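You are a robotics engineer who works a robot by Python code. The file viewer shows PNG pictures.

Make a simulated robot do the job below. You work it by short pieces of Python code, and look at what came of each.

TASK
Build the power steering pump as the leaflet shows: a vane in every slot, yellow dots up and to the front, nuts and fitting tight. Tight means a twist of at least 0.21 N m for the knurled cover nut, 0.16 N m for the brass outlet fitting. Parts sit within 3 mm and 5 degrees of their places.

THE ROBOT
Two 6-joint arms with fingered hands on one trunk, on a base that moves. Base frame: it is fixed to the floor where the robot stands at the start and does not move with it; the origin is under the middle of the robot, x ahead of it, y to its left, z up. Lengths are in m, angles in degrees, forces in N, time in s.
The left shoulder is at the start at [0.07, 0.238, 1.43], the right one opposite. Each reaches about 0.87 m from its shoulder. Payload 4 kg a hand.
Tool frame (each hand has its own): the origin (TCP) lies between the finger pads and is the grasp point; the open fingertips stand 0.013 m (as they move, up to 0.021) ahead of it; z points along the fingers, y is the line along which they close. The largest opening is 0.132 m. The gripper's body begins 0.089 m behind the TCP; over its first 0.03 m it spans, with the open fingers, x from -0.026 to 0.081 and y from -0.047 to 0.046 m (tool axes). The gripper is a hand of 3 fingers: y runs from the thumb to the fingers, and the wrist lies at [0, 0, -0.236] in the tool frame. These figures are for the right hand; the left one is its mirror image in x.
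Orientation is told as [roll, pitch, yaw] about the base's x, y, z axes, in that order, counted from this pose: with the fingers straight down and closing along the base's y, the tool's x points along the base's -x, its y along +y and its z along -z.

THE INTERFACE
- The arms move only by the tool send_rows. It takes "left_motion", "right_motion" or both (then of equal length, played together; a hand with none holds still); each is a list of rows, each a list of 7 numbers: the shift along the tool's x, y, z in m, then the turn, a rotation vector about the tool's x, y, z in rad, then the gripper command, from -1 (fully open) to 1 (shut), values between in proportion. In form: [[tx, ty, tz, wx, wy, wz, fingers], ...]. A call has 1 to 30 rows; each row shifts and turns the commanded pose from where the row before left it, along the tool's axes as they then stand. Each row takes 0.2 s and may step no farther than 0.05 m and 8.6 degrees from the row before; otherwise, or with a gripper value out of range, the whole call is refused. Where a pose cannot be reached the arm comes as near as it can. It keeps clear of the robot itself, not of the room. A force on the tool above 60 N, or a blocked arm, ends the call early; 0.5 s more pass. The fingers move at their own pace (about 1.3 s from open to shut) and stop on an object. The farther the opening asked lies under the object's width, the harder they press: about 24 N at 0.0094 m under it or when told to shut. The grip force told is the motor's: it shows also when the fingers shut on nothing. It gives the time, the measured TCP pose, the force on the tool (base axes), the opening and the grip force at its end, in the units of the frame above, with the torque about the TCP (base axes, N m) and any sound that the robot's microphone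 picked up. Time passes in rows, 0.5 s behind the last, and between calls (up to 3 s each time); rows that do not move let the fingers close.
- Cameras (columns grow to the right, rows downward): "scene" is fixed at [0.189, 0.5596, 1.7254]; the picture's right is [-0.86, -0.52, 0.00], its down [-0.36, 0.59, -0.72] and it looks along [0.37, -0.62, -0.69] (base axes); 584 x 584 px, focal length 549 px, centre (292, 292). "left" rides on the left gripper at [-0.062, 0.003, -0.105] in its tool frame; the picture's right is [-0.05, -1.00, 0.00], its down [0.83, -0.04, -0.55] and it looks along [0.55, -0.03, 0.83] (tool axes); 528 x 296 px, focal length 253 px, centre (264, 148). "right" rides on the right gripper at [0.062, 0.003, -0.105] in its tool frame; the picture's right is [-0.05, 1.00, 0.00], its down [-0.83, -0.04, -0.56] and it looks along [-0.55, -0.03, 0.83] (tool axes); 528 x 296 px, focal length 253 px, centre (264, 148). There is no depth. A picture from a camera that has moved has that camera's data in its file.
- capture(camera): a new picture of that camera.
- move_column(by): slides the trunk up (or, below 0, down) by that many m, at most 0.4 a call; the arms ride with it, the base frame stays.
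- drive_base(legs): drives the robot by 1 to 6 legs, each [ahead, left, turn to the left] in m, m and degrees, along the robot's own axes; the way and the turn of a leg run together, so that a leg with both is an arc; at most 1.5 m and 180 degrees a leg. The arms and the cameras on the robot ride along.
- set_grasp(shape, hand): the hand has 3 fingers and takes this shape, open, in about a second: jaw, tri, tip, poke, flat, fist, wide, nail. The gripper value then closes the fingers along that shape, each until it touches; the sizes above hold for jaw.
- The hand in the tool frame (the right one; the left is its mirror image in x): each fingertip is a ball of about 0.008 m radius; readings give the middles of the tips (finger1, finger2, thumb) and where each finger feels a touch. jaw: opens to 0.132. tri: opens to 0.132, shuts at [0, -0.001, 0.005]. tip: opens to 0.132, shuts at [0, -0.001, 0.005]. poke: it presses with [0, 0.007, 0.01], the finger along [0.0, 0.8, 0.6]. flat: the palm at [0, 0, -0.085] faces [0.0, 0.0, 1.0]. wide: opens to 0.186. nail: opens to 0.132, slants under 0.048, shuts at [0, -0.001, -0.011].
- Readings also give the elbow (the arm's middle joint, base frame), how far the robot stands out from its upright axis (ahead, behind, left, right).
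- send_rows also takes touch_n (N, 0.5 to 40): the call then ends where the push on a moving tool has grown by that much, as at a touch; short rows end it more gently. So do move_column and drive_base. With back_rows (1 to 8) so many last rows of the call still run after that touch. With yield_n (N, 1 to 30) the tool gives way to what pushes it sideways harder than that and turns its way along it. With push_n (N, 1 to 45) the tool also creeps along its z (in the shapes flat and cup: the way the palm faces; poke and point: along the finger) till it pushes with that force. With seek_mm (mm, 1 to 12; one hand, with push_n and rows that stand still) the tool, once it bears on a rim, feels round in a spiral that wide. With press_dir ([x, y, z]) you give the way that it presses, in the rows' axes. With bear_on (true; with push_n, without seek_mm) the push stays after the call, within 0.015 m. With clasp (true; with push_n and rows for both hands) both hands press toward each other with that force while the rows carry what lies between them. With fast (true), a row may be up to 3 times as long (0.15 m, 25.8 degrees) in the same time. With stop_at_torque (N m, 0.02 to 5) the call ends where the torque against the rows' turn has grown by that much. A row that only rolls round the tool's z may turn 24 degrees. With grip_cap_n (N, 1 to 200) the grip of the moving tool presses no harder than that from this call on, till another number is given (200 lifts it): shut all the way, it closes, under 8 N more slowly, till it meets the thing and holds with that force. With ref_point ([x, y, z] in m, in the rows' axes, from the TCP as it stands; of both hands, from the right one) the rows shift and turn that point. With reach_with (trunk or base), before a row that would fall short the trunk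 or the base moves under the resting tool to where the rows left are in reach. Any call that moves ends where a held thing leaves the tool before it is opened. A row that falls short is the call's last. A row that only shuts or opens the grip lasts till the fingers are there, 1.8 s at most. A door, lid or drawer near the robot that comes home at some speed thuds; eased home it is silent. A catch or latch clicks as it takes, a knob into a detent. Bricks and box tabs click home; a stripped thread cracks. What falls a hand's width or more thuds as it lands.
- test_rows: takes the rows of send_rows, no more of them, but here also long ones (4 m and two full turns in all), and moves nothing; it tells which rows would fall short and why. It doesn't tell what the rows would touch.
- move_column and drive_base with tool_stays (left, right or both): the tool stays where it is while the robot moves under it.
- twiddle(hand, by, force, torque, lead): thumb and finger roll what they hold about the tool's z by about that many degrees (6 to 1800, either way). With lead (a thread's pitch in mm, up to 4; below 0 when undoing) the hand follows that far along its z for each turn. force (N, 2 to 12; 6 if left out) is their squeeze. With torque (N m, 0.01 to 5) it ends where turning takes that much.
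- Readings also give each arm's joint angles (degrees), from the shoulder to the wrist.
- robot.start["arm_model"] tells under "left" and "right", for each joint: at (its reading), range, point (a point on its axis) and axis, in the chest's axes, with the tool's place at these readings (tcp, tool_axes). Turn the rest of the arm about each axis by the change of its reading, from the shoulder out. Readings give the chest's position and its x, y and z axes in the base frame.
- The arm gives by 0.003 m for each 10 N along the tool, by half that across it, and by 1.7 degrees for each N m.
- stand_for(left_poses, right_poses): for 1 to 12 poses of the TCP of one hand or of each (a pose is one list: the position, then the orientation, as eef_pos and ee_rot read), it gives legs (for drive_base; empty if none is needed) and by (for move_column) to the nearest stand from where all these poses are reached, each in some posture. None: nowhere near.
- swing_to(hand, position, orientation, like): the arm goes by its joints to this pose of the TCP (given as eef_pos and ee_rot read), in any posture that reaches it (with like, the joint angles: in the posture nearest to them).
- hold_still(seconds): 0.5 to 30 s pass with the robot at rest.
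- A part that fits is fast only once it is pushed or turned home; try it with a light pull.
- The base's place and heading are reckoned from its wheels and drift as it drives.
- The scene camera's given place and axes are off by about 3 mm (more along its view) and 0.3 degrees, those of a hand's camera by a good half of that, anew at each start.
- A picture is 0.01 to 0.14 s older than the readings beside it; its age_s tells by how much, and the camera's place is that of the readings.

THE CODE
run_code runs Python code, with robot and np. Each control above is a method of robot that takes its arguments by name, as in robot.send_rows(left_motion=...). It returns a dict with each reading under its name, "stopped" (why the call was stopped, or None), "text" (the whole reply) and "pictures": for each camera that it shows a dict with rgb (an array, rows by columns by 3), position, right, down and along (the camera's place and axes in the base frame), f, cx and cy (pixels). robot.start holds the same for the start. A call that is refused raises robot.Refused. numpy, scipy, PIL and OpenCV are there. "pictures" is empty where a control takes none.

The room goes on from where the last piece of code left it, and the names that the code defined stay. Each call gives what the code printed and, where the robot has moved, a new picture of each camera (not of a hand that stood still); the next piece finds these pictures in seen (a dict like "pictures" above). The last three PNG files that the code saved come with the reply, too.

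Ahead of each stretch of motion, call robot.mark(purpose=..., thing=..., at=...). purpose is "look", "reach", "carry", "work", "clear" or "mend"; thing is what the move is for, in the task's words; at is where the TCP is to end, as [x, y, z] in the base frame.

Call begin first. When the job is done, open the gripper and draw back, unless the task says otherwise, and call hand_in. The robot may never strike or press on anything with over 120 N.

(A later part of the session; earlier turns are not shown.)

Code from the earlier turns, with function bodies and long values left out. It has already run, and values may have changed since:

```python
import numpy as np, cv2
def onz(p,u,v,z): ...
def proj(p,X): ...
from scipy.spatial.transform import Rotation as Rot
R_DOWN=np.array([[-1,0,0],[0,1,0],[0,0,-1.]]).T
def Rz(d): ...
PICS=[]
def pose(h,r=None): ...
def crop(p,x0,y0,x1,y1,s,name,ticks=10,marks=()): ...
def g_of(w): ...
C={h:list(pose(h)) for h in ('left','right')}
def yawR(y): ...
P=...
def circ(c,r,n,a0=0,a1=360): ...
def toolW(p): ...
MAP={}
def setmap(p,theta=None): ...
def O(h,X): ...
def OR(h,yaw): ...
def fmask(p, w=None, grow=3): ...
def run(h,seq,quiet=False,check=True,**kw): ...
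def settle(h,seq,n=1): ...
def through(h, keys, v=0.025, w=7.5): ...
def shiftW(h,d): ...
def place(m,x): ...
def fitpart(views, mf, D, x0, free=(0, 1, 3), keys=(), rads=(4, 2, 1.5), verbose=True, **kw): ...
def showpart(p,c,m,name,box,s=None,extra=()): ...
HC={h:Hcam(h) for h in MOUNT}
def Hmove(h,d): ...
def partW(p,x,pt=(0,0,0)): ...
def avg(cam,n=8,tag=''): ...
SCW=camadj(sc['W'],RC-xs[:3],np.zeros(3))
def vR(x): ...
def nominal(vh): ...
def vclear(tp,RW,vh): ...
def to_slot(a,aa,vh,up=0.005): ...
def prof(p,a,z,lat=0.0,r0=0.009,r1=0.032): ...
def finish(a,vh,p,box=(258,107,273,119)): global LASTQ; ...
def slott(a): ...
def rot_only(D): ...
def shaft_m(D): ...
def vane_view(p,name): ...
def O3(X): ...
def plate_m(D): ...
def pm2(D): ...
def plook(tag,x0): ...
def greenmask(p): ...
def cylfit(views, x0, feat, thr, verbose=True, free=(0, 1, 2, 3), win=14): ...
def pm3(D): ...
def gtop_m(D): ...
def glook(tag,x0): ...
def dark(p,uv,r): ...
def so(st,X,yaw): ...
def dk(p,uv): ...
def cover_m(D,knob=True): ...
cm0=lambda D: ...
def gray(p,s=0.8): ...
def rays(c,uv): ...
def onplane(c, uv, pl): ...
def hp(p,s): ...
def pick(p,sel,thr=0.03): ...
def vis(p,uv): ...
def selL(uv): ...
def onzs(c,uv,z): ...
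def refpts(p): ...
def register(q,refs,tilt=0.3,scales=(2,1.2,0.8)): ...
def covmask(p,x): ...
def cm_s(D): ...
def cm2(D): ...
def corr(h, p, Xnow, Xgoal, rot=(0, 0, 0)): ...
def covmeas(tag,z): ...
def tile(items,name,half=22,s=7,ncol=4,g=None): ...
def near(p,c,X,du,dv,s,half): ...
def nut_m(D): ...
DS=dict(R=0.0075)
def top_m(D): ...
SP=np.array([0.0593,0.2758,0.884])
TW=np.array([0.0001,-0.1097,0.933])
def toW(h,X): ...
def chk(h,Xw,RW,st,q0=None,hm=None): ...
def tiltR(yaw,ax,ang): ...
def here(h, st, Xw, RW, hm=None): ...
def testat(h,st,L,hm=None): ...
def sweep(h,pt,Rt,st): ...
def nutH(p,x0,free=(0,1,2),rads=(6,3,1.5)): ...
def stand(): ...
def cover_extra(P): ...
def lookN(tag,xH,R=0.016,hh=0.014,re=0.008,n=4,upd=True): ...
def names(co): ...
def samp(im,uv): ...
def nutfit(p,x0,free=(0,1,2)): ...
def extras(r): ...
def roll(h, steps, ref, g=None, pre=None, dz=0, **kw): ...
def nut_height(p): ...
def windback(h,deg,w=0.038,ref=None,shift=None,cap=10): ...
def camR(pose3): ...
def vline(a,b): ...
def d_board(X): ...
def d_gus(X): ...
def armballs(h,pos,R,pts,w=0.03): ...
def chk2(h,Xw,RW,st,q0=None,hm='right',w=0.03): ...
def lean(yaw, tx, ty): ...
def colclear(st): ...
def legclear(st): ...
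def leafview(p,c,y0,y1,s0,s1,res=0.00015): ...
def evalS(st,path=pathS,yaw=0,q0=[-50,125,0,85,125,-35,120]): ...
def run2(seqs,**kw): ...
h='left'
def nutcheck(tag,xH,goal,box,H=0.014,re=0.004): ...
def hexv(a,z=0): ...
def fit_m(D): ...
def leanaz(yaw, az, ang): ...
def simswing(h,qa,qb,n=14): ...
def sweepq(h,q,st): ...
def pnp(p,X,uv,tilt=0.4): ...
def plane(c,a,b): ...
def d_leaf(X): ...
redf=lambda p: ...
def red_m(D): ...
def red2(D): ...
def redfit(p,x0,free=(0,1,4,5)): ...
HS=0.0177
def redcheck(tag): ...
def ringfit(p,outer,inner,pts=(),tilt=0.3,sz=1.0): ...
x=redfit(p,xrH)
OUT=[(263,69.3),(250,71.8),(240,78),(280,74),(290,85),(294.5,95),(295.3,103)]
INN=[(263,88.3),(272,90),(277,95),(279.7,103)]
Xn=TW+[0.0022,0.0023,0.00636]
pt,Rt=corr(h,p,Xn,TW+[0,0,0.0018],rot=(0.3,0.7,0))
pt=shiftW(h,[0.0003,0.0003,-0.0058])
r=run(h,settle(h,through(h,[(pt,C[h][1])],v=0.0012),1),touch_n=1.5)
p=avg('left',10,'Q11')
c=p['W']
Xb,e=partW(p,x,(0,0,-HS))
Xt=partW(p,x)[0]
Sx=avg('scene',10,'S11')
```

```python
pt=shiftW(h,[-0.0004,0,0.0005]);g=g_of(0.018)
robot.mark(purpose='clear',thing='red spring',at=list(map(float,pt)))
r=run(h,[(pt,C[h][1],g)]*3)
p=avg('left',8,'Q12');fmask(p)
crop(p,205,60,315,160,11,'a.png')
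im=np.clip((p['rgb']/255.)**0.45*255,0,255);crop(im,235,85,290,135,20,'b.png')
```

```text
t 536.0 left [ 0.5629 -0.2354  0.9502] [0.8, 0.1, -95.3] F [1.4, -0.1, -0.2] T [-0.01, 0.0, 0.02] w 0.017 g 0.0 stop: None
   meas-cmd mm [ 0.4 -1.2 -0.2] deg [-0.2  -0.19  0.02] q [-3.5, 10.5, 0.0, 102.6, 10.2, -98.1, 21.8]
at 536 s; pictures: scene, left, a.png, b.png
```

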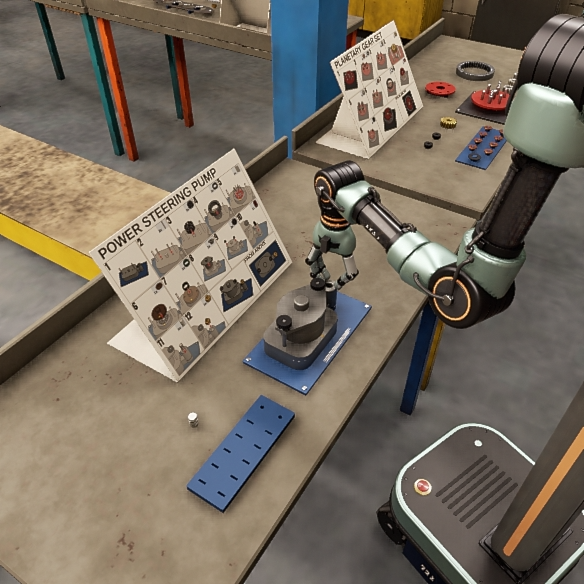

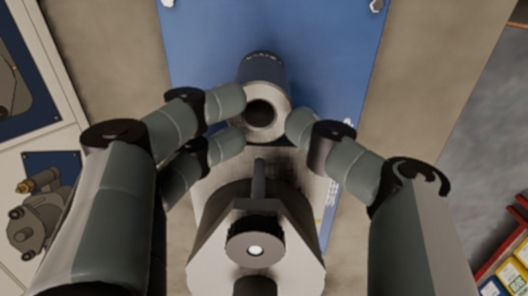

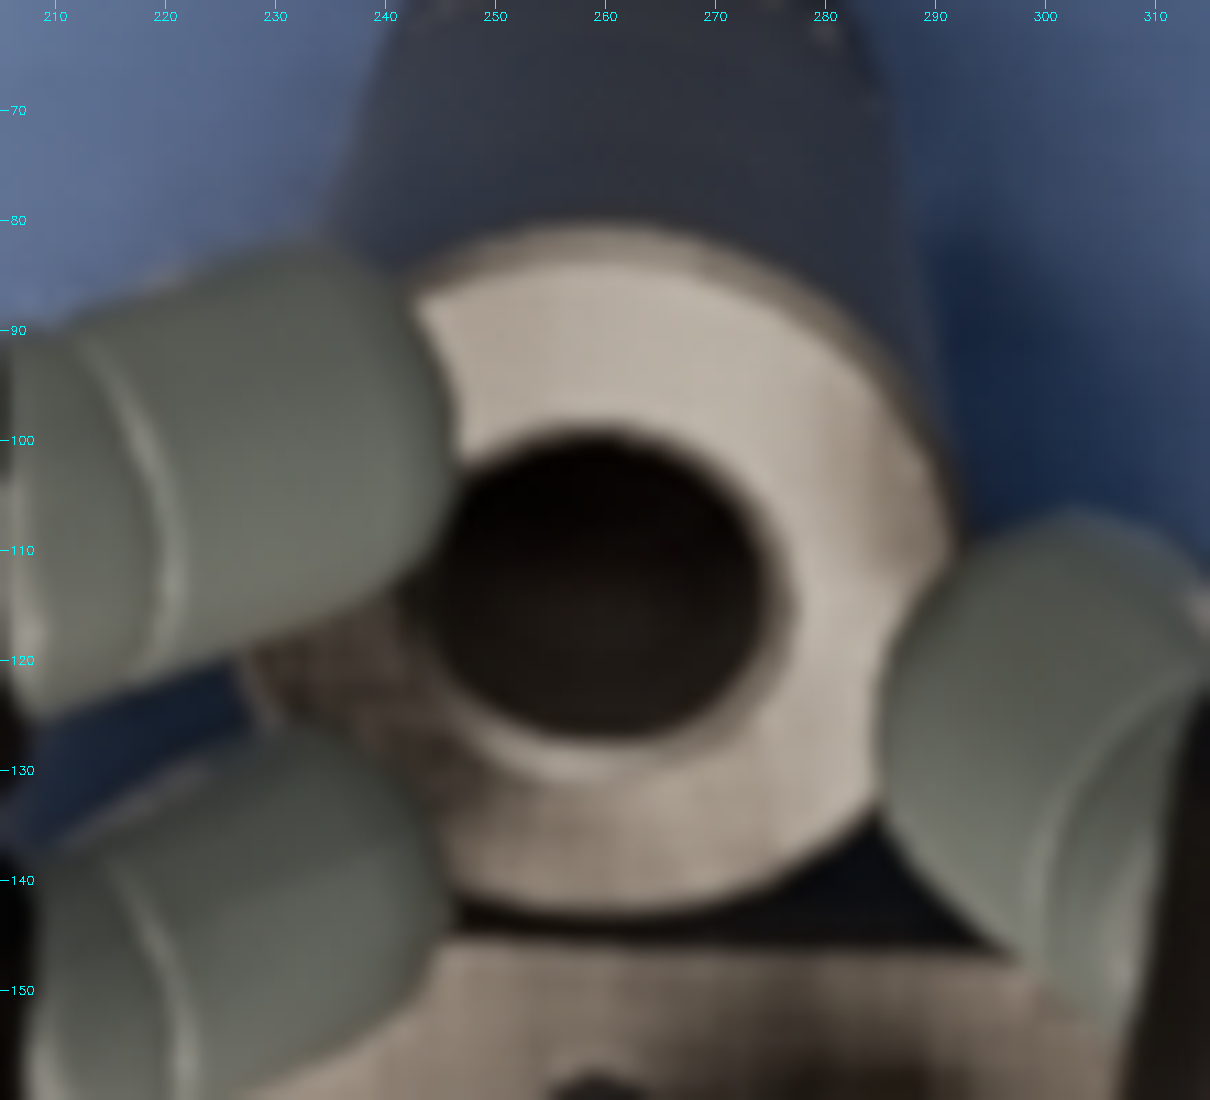

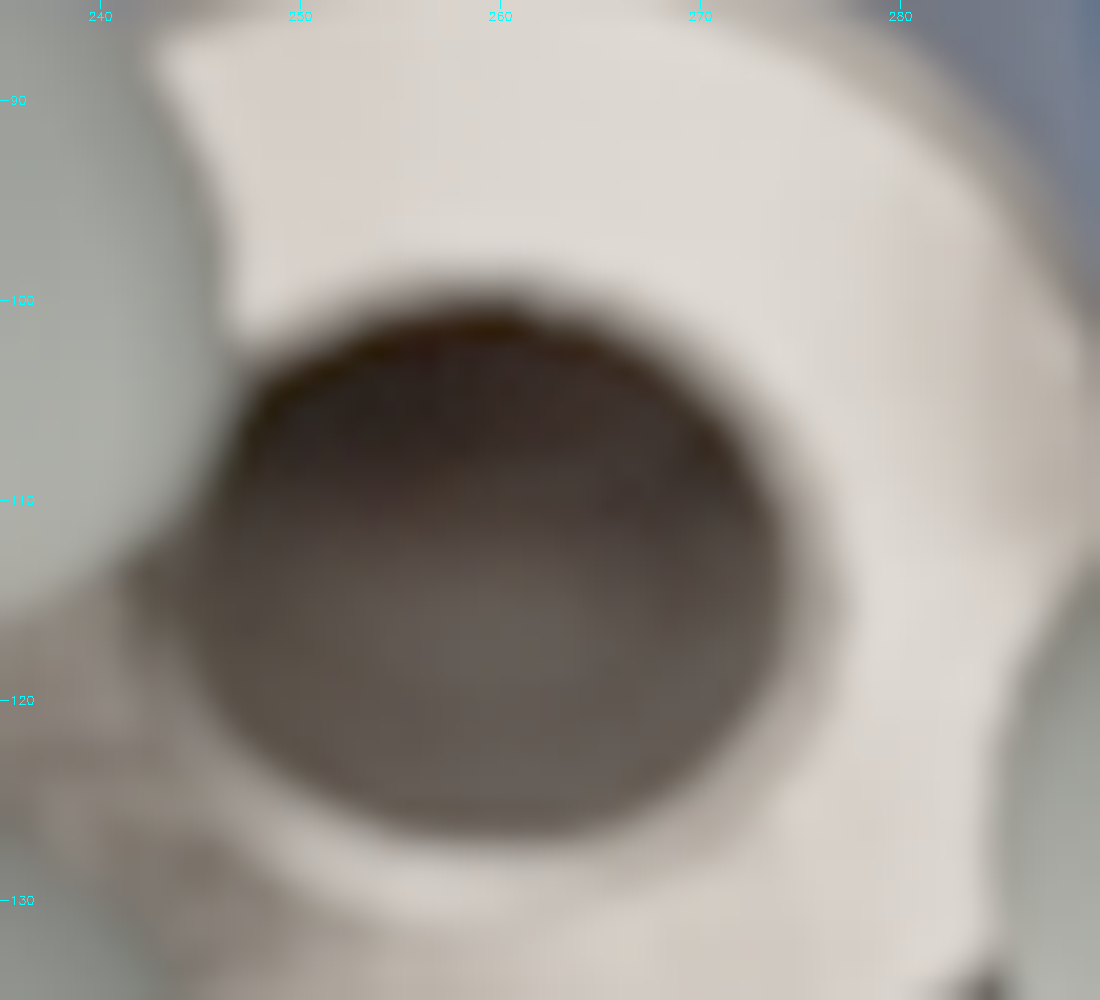

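```python
Q12=p
def tow_m(D): return {'o':(*circ((0,0,-0.0005),D['R'],40),-1,(0.7,0.3,0)),'i':(*circ((0,0,-0.0013),D['r'],32),1,None)}
DT={'R':0.0174,'r':0.0080}
xt=fitpart([(Q12,Q12['W'])],tow_m,DT,list(TW+[0,0,0]),free=(0,1),keys=('R','r'),rads=(4,2,1.5))
showpart(Q12,Q12['W'],place(tow_m(DT),xt),'a.png',(215,70,305,155))
print(((xt[:3]-TW)*1000).round(2))
st=stand();print(st)
for yaw in (-92,-70,-45,-20,0):
    for X in ([0,-0.107,1.005],[0.02,0.0,1.01],[0.05,0.2,1.0],SP+[0,0,0.06],SP+[0,0,-0.003]):
        q,e,mg,dl,db,dg=chk2('left',np.array(X),yawR(yaw),st,hm='left');print(yaw,np.round(X,3),q.round(0),round(e,1),'mg',round(mg),'leaf',round(dl),'gus',round(dg))
```

```text
part [   1.36 -107.23  933.  ] [0. 0. 0.] n 35 med px 0.12 sd [0.06 0.03 0.05 0.04] {'R': 18.11, 'r': 8.47}
[1.26 2.47 0.  ]
(0.0762, -0.3336, -24.7, 1.483)
-92 [ 0.    -0.107  1.005] [  -1.   14.    0.  110.   14. -108.   24.] 0.0 mg 7 leaf 161 gus 160
-92 [0.02 0.   1.01] [ -7.  40.   0. 107.  40. -96.  30.] 0.1 mg 19 leaf 146 gus 172
-92 [0.05 0.2  1.  ] [-21.  70.   0.  84.  72. -67.  13.] 0.0 mg 45 leaf 115 gus 122
-92 [0.059 0.276 0.944] [ -6.  58.   0.  58.  65. -69. -10.] 0.0 mg 46 leaf 88 gus 141
-92 [0.059 0.276 0.881] [  8.  48.   0.  38.  55. -64. -22.] 0.0 mg 36 leaf 60 gus 126
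-70 [ 0.    -0.107  1.005] [  -1.   14.    0.  110.   14. -108.   46.] 0.0 mg 7 leaf 160 gus 158
-70 [0.02 0.   1.01] [ -7.  40.   0. 107.  40. -96.  52.] 0.0 mg 19 leaf 145 gus 178
-70 [0.05 0.2  1.  ] [-21.  70.   0.  84.  72. -67.  35.] 0.0 mg 45 leaf 114 gus 126
-70 [0.059 0.276 0.944] [ -6.  58.   0.  58.  65. -69.  12.] 0.0 mg 46 leaf 93 gus 140
-70 [0.059 0.276 0.881] [  8.  48.   0.  38.  55. -64.   0.] 0.2 mg 36 leaf 67 gus 115
-45 [ 0.    -0.107  1.005] [  -1.   14.    0.  110.   14. -108.   71.] 0.0 mg 7 leaf 163 gus 163
-45 [0.02 0.   1.01] [ -7.  40.   0. 107.  40. -97.  77.] 0.1 mg 18 leaf 148 gus 177
-45 [0.05 0.2  1.  ] [-21.  70.   0.  84.  72. -67.  60.] 0.0 mg 45 leaf 117 gus 134
-45 [0.059 0.276 0.944] [ -6.  58.   0.  58.  65. -69.  37.] 0.0 mg 46 leaf 100 gus 130
-45 [0.059 0.276 0.881] [  8.  48.   0.  38.  55. -64.  25.] 0.0 mg 36 leaf 75 gus 107
-20 [ 0.    -0.107  1.005] [  -1.   14.    0.  110.   14. -108.   96.] 0.0 mg 7 leaf 169 gus 169
-20 [0.02 0.   1.01] [ -7.  40.   0. 107.  40. -97. 102.] 0.0 mg 18 leaf 154 gus 173
-20 [0.05 0.2  1.  ] [-21.  70.   0.  84.  72. -67.  85.] 0.2 mg 45 leaf 123 gus 126
-20 [0.059 0.276 0.944] [ -6.  58.   0.  58.  65. -69.  62.] 0.1 mg 46 leaf 97 gus 135
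-20 [0.059 0.276 0.881] [  8.  48.   0.  38.  55. -64.  50.] 0.0 mg 36 leaf 67 gus 116
0 [ 0.    -0.107  1.005] [  -1.   14.    0.  110.   14. -108.  116.] 0.0 mg 7 leaf 172 gus 165
0 [0.02 0.   1.01] [ -7.  40.   0. 107.  40. -97. 122.] 0.0 mg 18 leaf 157 gus 181
0 [0.05 0.2  1.  ] [-21.  70.   0.  84.  72. -67. 105.] 0.0 mg 45 leaf 126 gus 130
0 [0.059 0.276 0.944] [ -6.  58.   0.  58.  65. -69.  82.] 0.0 mg 46 leaf 101 gus 147
0 [0.059 0.276 0.881] [  8.  48.   0.  38.  55. -64.  70.] 0.0 mg 36 leaf 73 gus 123
at 536 s; pictures: a.png
```

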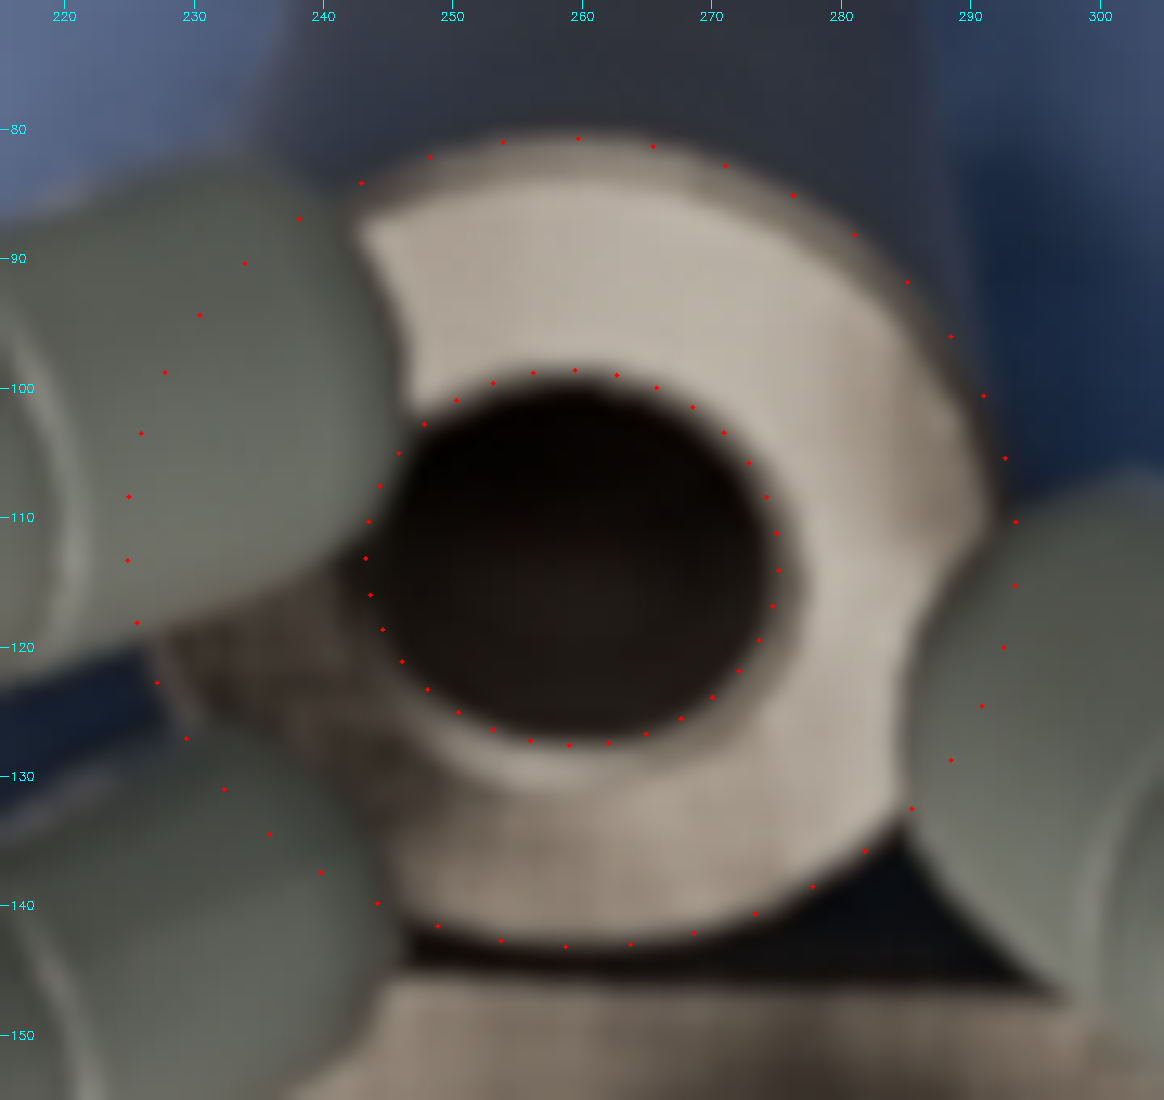

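```python
MAP['left']=(MAP['left'][0],MAP['left'][1]+Rz(MAP['left'][0])@np.r_[xt[:2]-TW[:2],0]);MAPtower=MAP['left'];C_tower=[C[h][0].copy(),C[h][1].copy()]
t0=toW(h,C[h][0]);print(t0)
Rs=OR(h,-92);XS=SP+[-0.0027,0,0.045]
keys=[(O(h,t0+[0,-0.002,0.03]),C[h][1]),(O(h,[0.002,-0.10,1.006]),Rs),(O(h,[0.015,-0.02,1.018]),Rs),(O(h,[0.04,0.12,1.015]),Rs),(O(h,[0.055,0.25,0.975]),Rs),(O(h,XS),Rs)]
seq=through(h,keys,v=0.028);n=len(seq)
seq=[(a,b,g_of(0.018) if i<3 else g_of(0.032)) for i,(a,b,c_) in enumerate(seq)]
print(n,[np.round(toW(h,s[0]),3).tolist() for s in seq])
robot.mark(purpose='reach',thing='spool',at=list(map(float,O(h,XS))))
r=run(h,settle(h,seq,1))
p=avg('left',8,'spool hover');fmask(p);c=p['W']
crop(p,0,0,528,296,2.6,'a.png',ticks=20,marks=[proj(c,circ(SP,0.0078,30,0,359)[0])])
u,v=proj(c,SP).round().astype(int);crop(p,u-40,v-50,u+40,v+30,13,'b.png',marks=[proj(c,circ(SP,0.0078,30,0,359)[0])])
```

```text
[-0.0025 -0.1098  0.9479]
19 [[-0.002, -0.111, 0.961], [-0.002, -0.11, 0.987], [0.003, -0.096, 1.008], [0.008, -0.07, 1.014], [0.011, -0.044, 1.017], [0.015, -0.018, 1.018], [0.02, 0.008, 1.018], [0.025, 0.034, 1.018], [0.03, 0.06, 1.017], [0.035, 0.086, 1.016], [0.039, 0.113, 1.015], [0.043, 0.139, 1.013], [0.046, 0.165, 1.009], [0.049, 0.19, 1.003], [0.052, 0.215, 0.994], [0.054, 0.239, 0.982], [0.056, 0.259, 0.965], [0.056, 0.271, 0.941], [0.057, 0.276, 0.929]]
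t 540.6 left [0.6474 0.1455 0.929 ] [0.5, -0.1, -95.7] F [1.1, -0.7, -0.7] T [0.02, 0.02, 0.01] w 0.0307 g 0.0 stop: None
   meas-cmd mm [ 0.6 -1.2 -2.5] deg [-0.15 -0.49  0.07] q [-6.2, 56.4, 0.0, 56.5, 64.5, -66.4, -11.1]
at 541 s; pictures: scene, left, a.png, b.png
```

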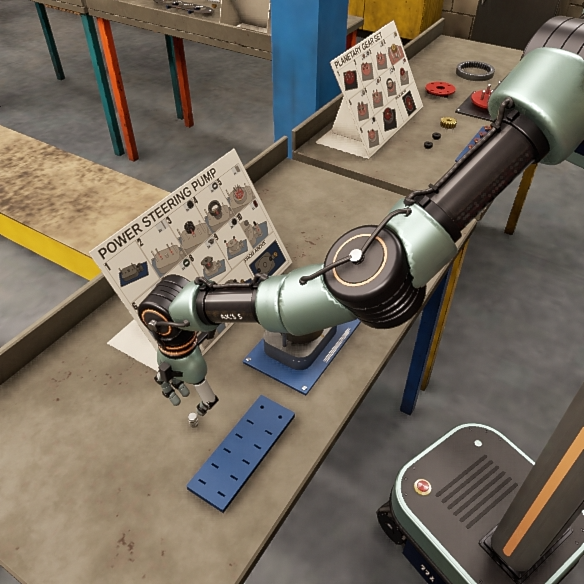

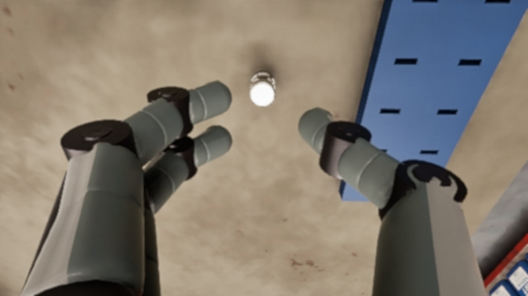

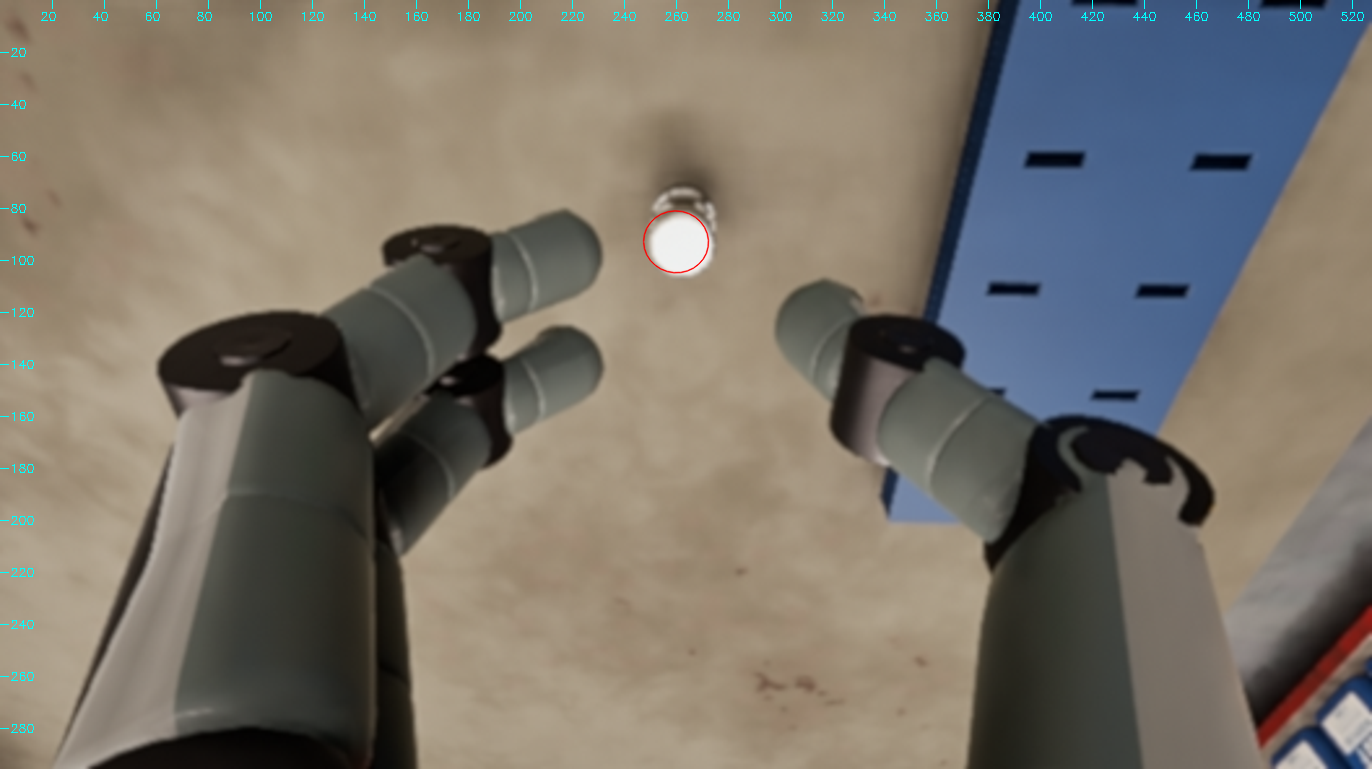

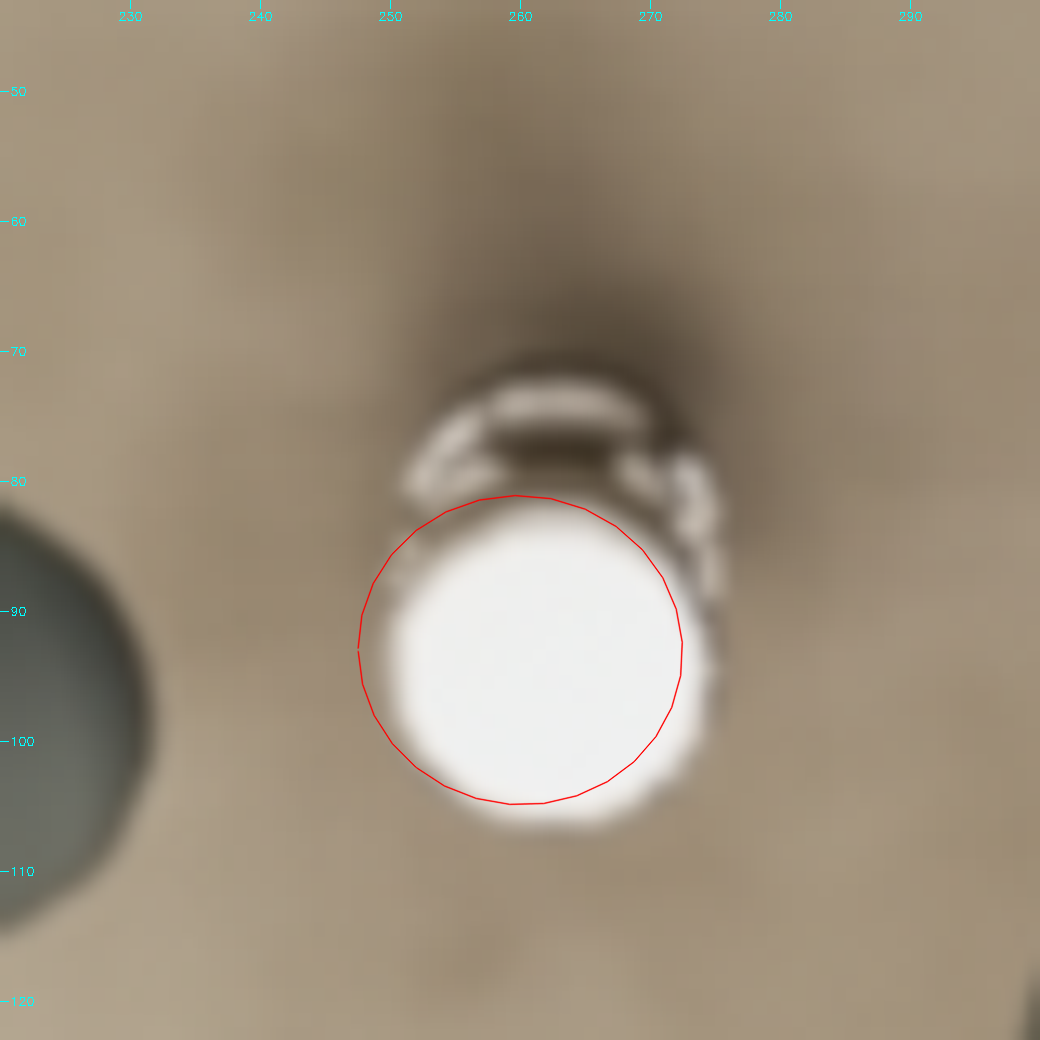

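```python
Hs=p
xs=fitpart([(p,p['W'])],top_m,DS,[SP[0]-0.0014,SP[1]+0.0008,0.884],free=(0,1),keys=('R',),rads=(3,2,1.5),usemask=False)
Sx=avg('scene',20,'S spool');u,v=proj(SCW,SP).round().astype(int)
crop(Sx,u-16,v-12,u+16,v+22,28,'a.png',marks=[proj(SCW,circ(SP-[0,0,dz],0.0078,30,0,359)[0]) for dz in(0,0.024)])
crop(Sx,u-16,v-12,u+16,v+22,28,'b.png')
print(toolW(p),pose(h)[0],toW(h,pose(h)[0]))
# pictures that show the spool from the side
L=[]
for i,q in enumerate(PICS):
    if q.get('cam') in('left','right') and 'W' in q:
        c=q['W'];d=SP-c['position'];zz=d@c['along']
        if zz>0.05:
            uv=proj(c,SP)
            if 15<uv[0]<513 and 15<uv[1]<281: L.append((round(float(np.hypot(*d[:2])/np.linalg.norm(d)/zz),2),i,q.get('tag')))
L.sort(reverse=True);print(L[:12])
tile([(PICS[i],PICS[i]['W'],SP-[0,0,0.012],str(i)) for s_,i,t in L[:8]],'c.png',half=24,s=7)
```

```text
part [ 57.81 276.73 884.  ] [0. 0. 0.] n 24 med px 0.21 sd [0.06 0.07 0.04] {'R': 7.69}
(array([0.0566, 0.2758, 0.929 ]), array([[ 0.0337,  0.9994,  0.0087],
       [ 0.9994, -0.0337, -0.002 ],
       [-0.0017,  0.0087, -1.    ]])) [0.6474 0.1455 0.929 ] [0.0573 0.2746 0.9265]
[(6.04, 119, 'held F4'), (6.03, 118, 'at F4'), (5.45, 166, 'held N0'), (5.45, 136, 'held N3'), (5.4, 165, 'at N0'), (5.4, 135, 'at N3'), (5.38, 112, 'held F3'), (5.36, 111, 'at F3'), (5.35, 238, 'at nutL'), (5.09, 125, 'hover N4'), (5.09, 117, 'hover F4'), (5.05, 144, 'held N2')]
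at 541 s; pictures: a.png, b.png, c.png
```

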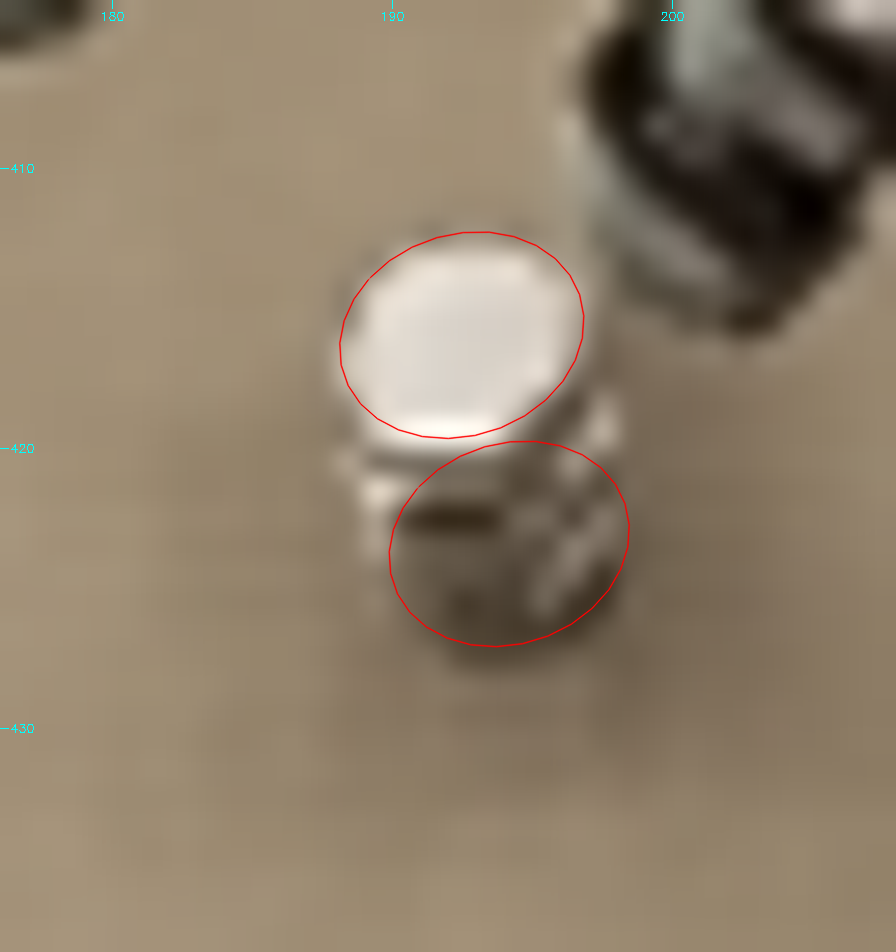

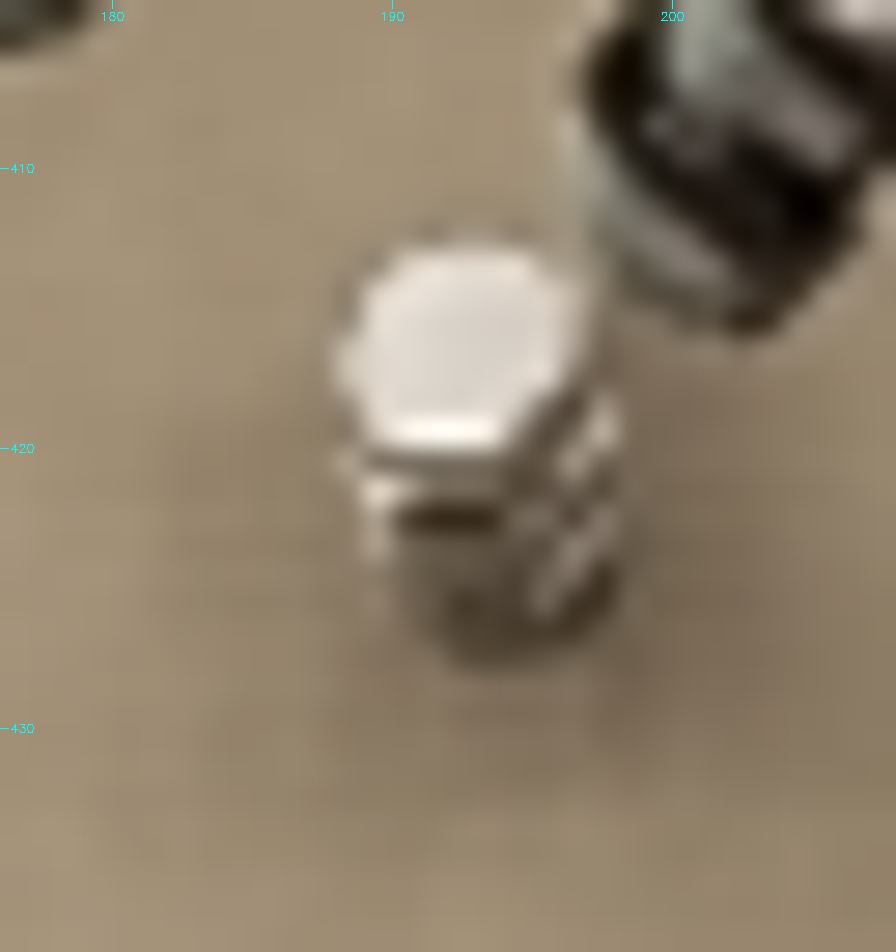

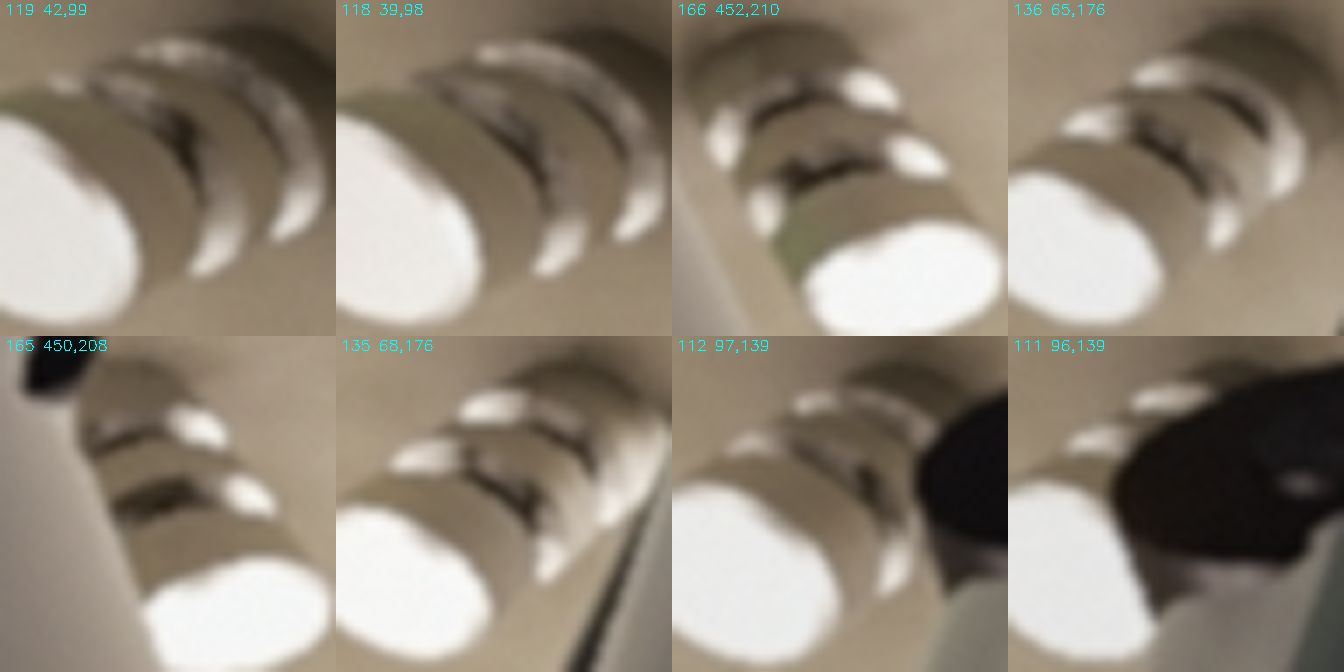

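```python
xH=fitpart([(p,HC[h])],top_m,DS,[0,0.002,-0.0425],free=(0,1),keys=('R',),rads=(3,2,1.5),usemask=False)
RHm=pose(h)[1]@R_DOWN
Xs=pose(h)[0]+RHm@xH[:3];print('spool top odom',Xs)
Rg=Rot.from_rotvec(-0.6*Rot.from_matrix(pose(h)[1]@C[h][1].T).as_rotvec()).as_matrix()@C[h][1]
tgt=Xs-(C[h][1]@R_DOWN)@np.array([0.0005,0.0028,-0.0006]);pt=tgt-np.array([0.0003,-0.0008,-0.002])
print(tgt,pt-C[h][0])
robot.mark(purpose='reach',thing='spool',at=list(map(float,pt)))
r=run(h,settle(h,through(h,[(pt+[0,0,0.012],Rg),(pt,Rg)],v=0.009),1))
p=avg('left',8,'at spool');fmask(p)
zH=(Xs-pose(h)[0])[2];print('zH',zH)
xH=fitpart([(p,HC[h])],top_m,DS,[0.0005,0.0028,zH],free=(0,1),keys=('R',),rads=(4,2,1.5),usemask=False)
showpart(p,HC[h],place(top_m(DS),xH),'a.png',(205,70,320,165))
```

```text
part [ -0.02   0.82 -42.5 ] [0. 0. 0.] n 24 med px 0.22 sd [0.06 0.06 0.04] {'R': 7.57}
spool top odom [0.6486 0.1453 0.8865]
[0.6458 0.1461 0.8871] [-0.0013  0.0002 -0.0424]
t 542.1 left [0.643  0.1459 0.8883] [-0.2, 0.0, -95.5] F [-0.3, -0.6, 0.1] T [-0.01, 0.01, 0.04] w 0.0307 g 0.1 stop: None
   meas-cmd mm [-2.5 -1.  -0.8] deg [-0.07 -0.09  0.31] q [2.9, 49.5, 0.0, 43.7, 57.4, -64.2, -18.5]
zH -0.0017911866903574936
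part [-1.25  2.39 -1.79] [0. 0. 0.] n 21 med px 0.09 sd [0.05 0.04 0.03] {'R': 7.55}
at 542 s; pictures: scene, left, a.png
```

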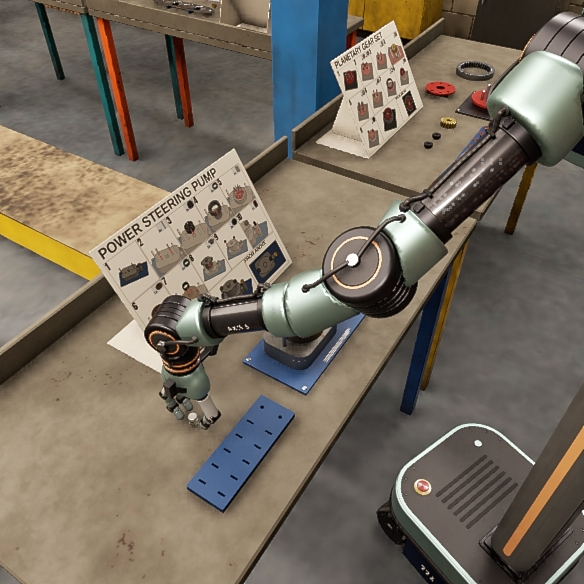

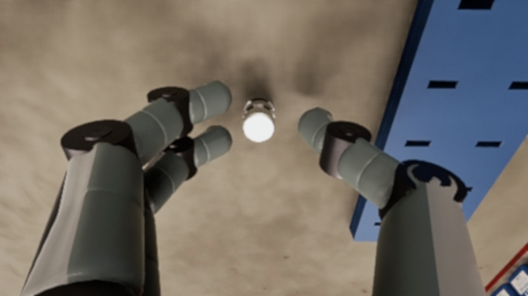

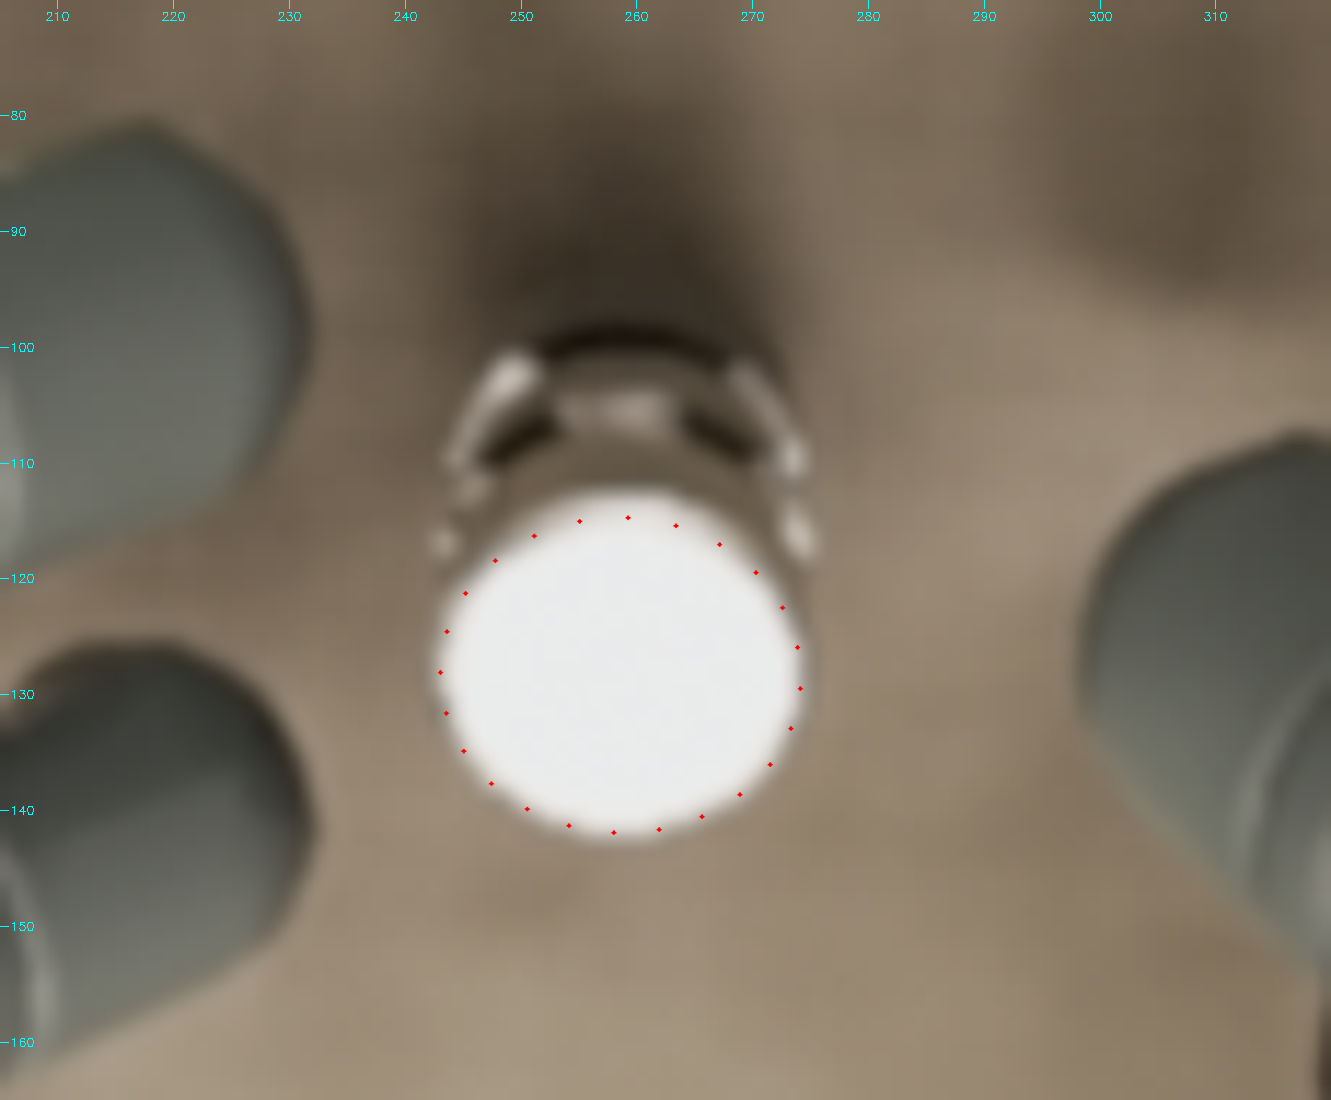

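```python
pt=Hmove(h,[-0.0014,-0.0003,-0.0013])
robot.mark(purpose='reach',thing='spool',at=list(map(float,pt)))
R0=C[h][1]
r=run(h,[(pt,R0,g_of(0.022)),(pt,R0,g_of(0.016)),(pt,R0,1.0),(pt,R0,1.0)],grip_cap_n=5)
print(r['left_fingertips'],r.get('left_touch'))
p=avg('left',8,'spool gripped');fmask(p)
zH=(Xs-pose(h)[0])[2];print('zH',zH)
xH=fitpart([(p,HC[h])],top_m,DS,[0.0005,0.0028,zH],free=(0,1),rads=(4,2,1.5),usemask=False)
showpart(p,HC[h],place(top_m(DS),xH),'a.png',(205,70,320,165));Pg=p
```

```text
t 544.2 left [0.6454 0.1475 0.8877] [-0.1, 0.1, -95.5] F [0.0, 0.6, -1.3] T [-0.03, 0.0, -0.04] w 0.0065 g 3.3 stop: None
   meas-cmd mm [ 0.  -0.8 -0.1] deg [ 0.02 -0.2   0.31] q [3.1, 49.4, 0.0, 43.2, 57.4, -64.1, -18.9]
[[-0.0124, 0.0112, 0.0047], [0.0123, 0.0117, 0.0069], [0.0004, -0.0116, 0.0041]] [[-0.0075, 0.007, 0.0056], [0.0071, 0.0082, 0.0051], [0.0002, -0.0048, 0.0043]]
zH -0.0011911866903575596
part [-0.3   2.14 -1.19] [0. 0. 0.] n 21 med px 0.11 sd [0.05 0.04] {}
at 544 s; pictures: scene, left, a.png
```

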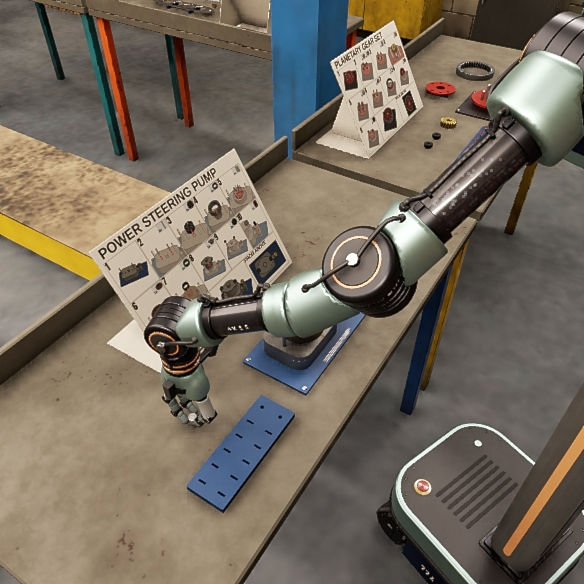

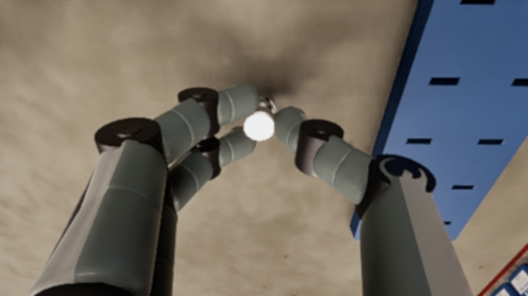

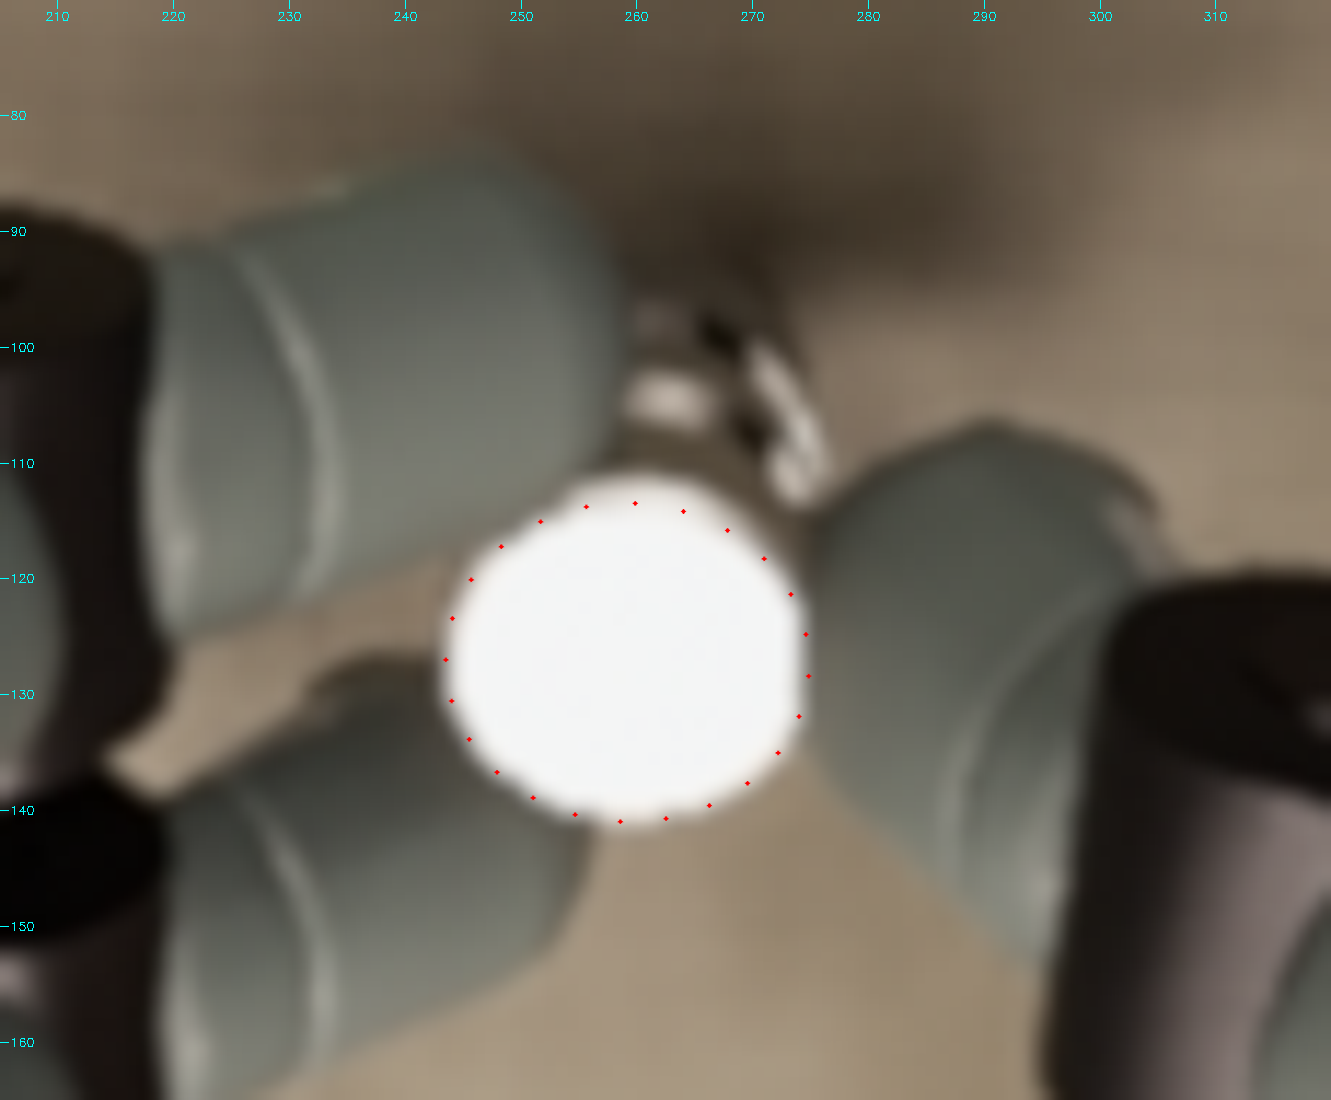

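```python
pt=C[h][0]+[0,0,0.03]
robot.mark(purpose='carry',thing='spool',at=list(map(float,O(h,TW+[-0.0021,0,0.032]))))
r=run(h,through(h,[(pt,C[h][1])],v=0.008))
print(r['left_fingertips'],r.get('left_touch'))
p=avg('left',8,'spool held');fmask(p)
xH=fitpart([(p,HC[h])],top_m,DS,xH,free=(0,1),rads=(4,2,1.5),usemask=False)
showpart(p,HC[h],place(top_m(DS),xH),'a.png',(205,70,320,165),extra=[proj(HC[h],circ(xH[:3]-[0,0,0.024],0.0076,30,0,359)[0])]);Ph=p
Sx=avg('scene',12,'S spool up');Xw=partW(p,xH)[0];u,v=proj(SCW,Xw).round().astype(int)
crop(Sx,u-20,v-16,u+20,v+24,24,'b.png',marks=[proj(SCW,circ(Xw-[0,0,dz],0.0076,30,0,359)[0]) for dz in(0,0.024)])
```

```text
t 545.7 left [0.6435 0.1476 0.9166] [-0.1, 0.1, -95.5] F [0.0, 0.5, -0.3] T [-0.03, 0.02, 0.0] w 0.0077 g 3.5 stop: None
   meas-cmd mm [-1.9 -0.7 -1.2] deg [ 0.02 -0.2   0.31] q [-3.1, 54.0, 0.0, 52.4, 61.8, -66.3, -13.5]
[[-0.0124, 0.0112, 0.0047], [0.012, 0.0118, 0.0055], [0.0004, -0.0116, 0.0041]] [[-0.0071, 0.0074, 0.005], [0.0071, 0.0079, 0.0046], [-0.0002, -0.0057, 0.0044]]
part [-0.32  2.13 -1.19] [0. 0. 0.] n 21 med px 0.19 sd [0.05 0.05] {}
at 546 s; pictures: scene, left, a.png, b.png
```

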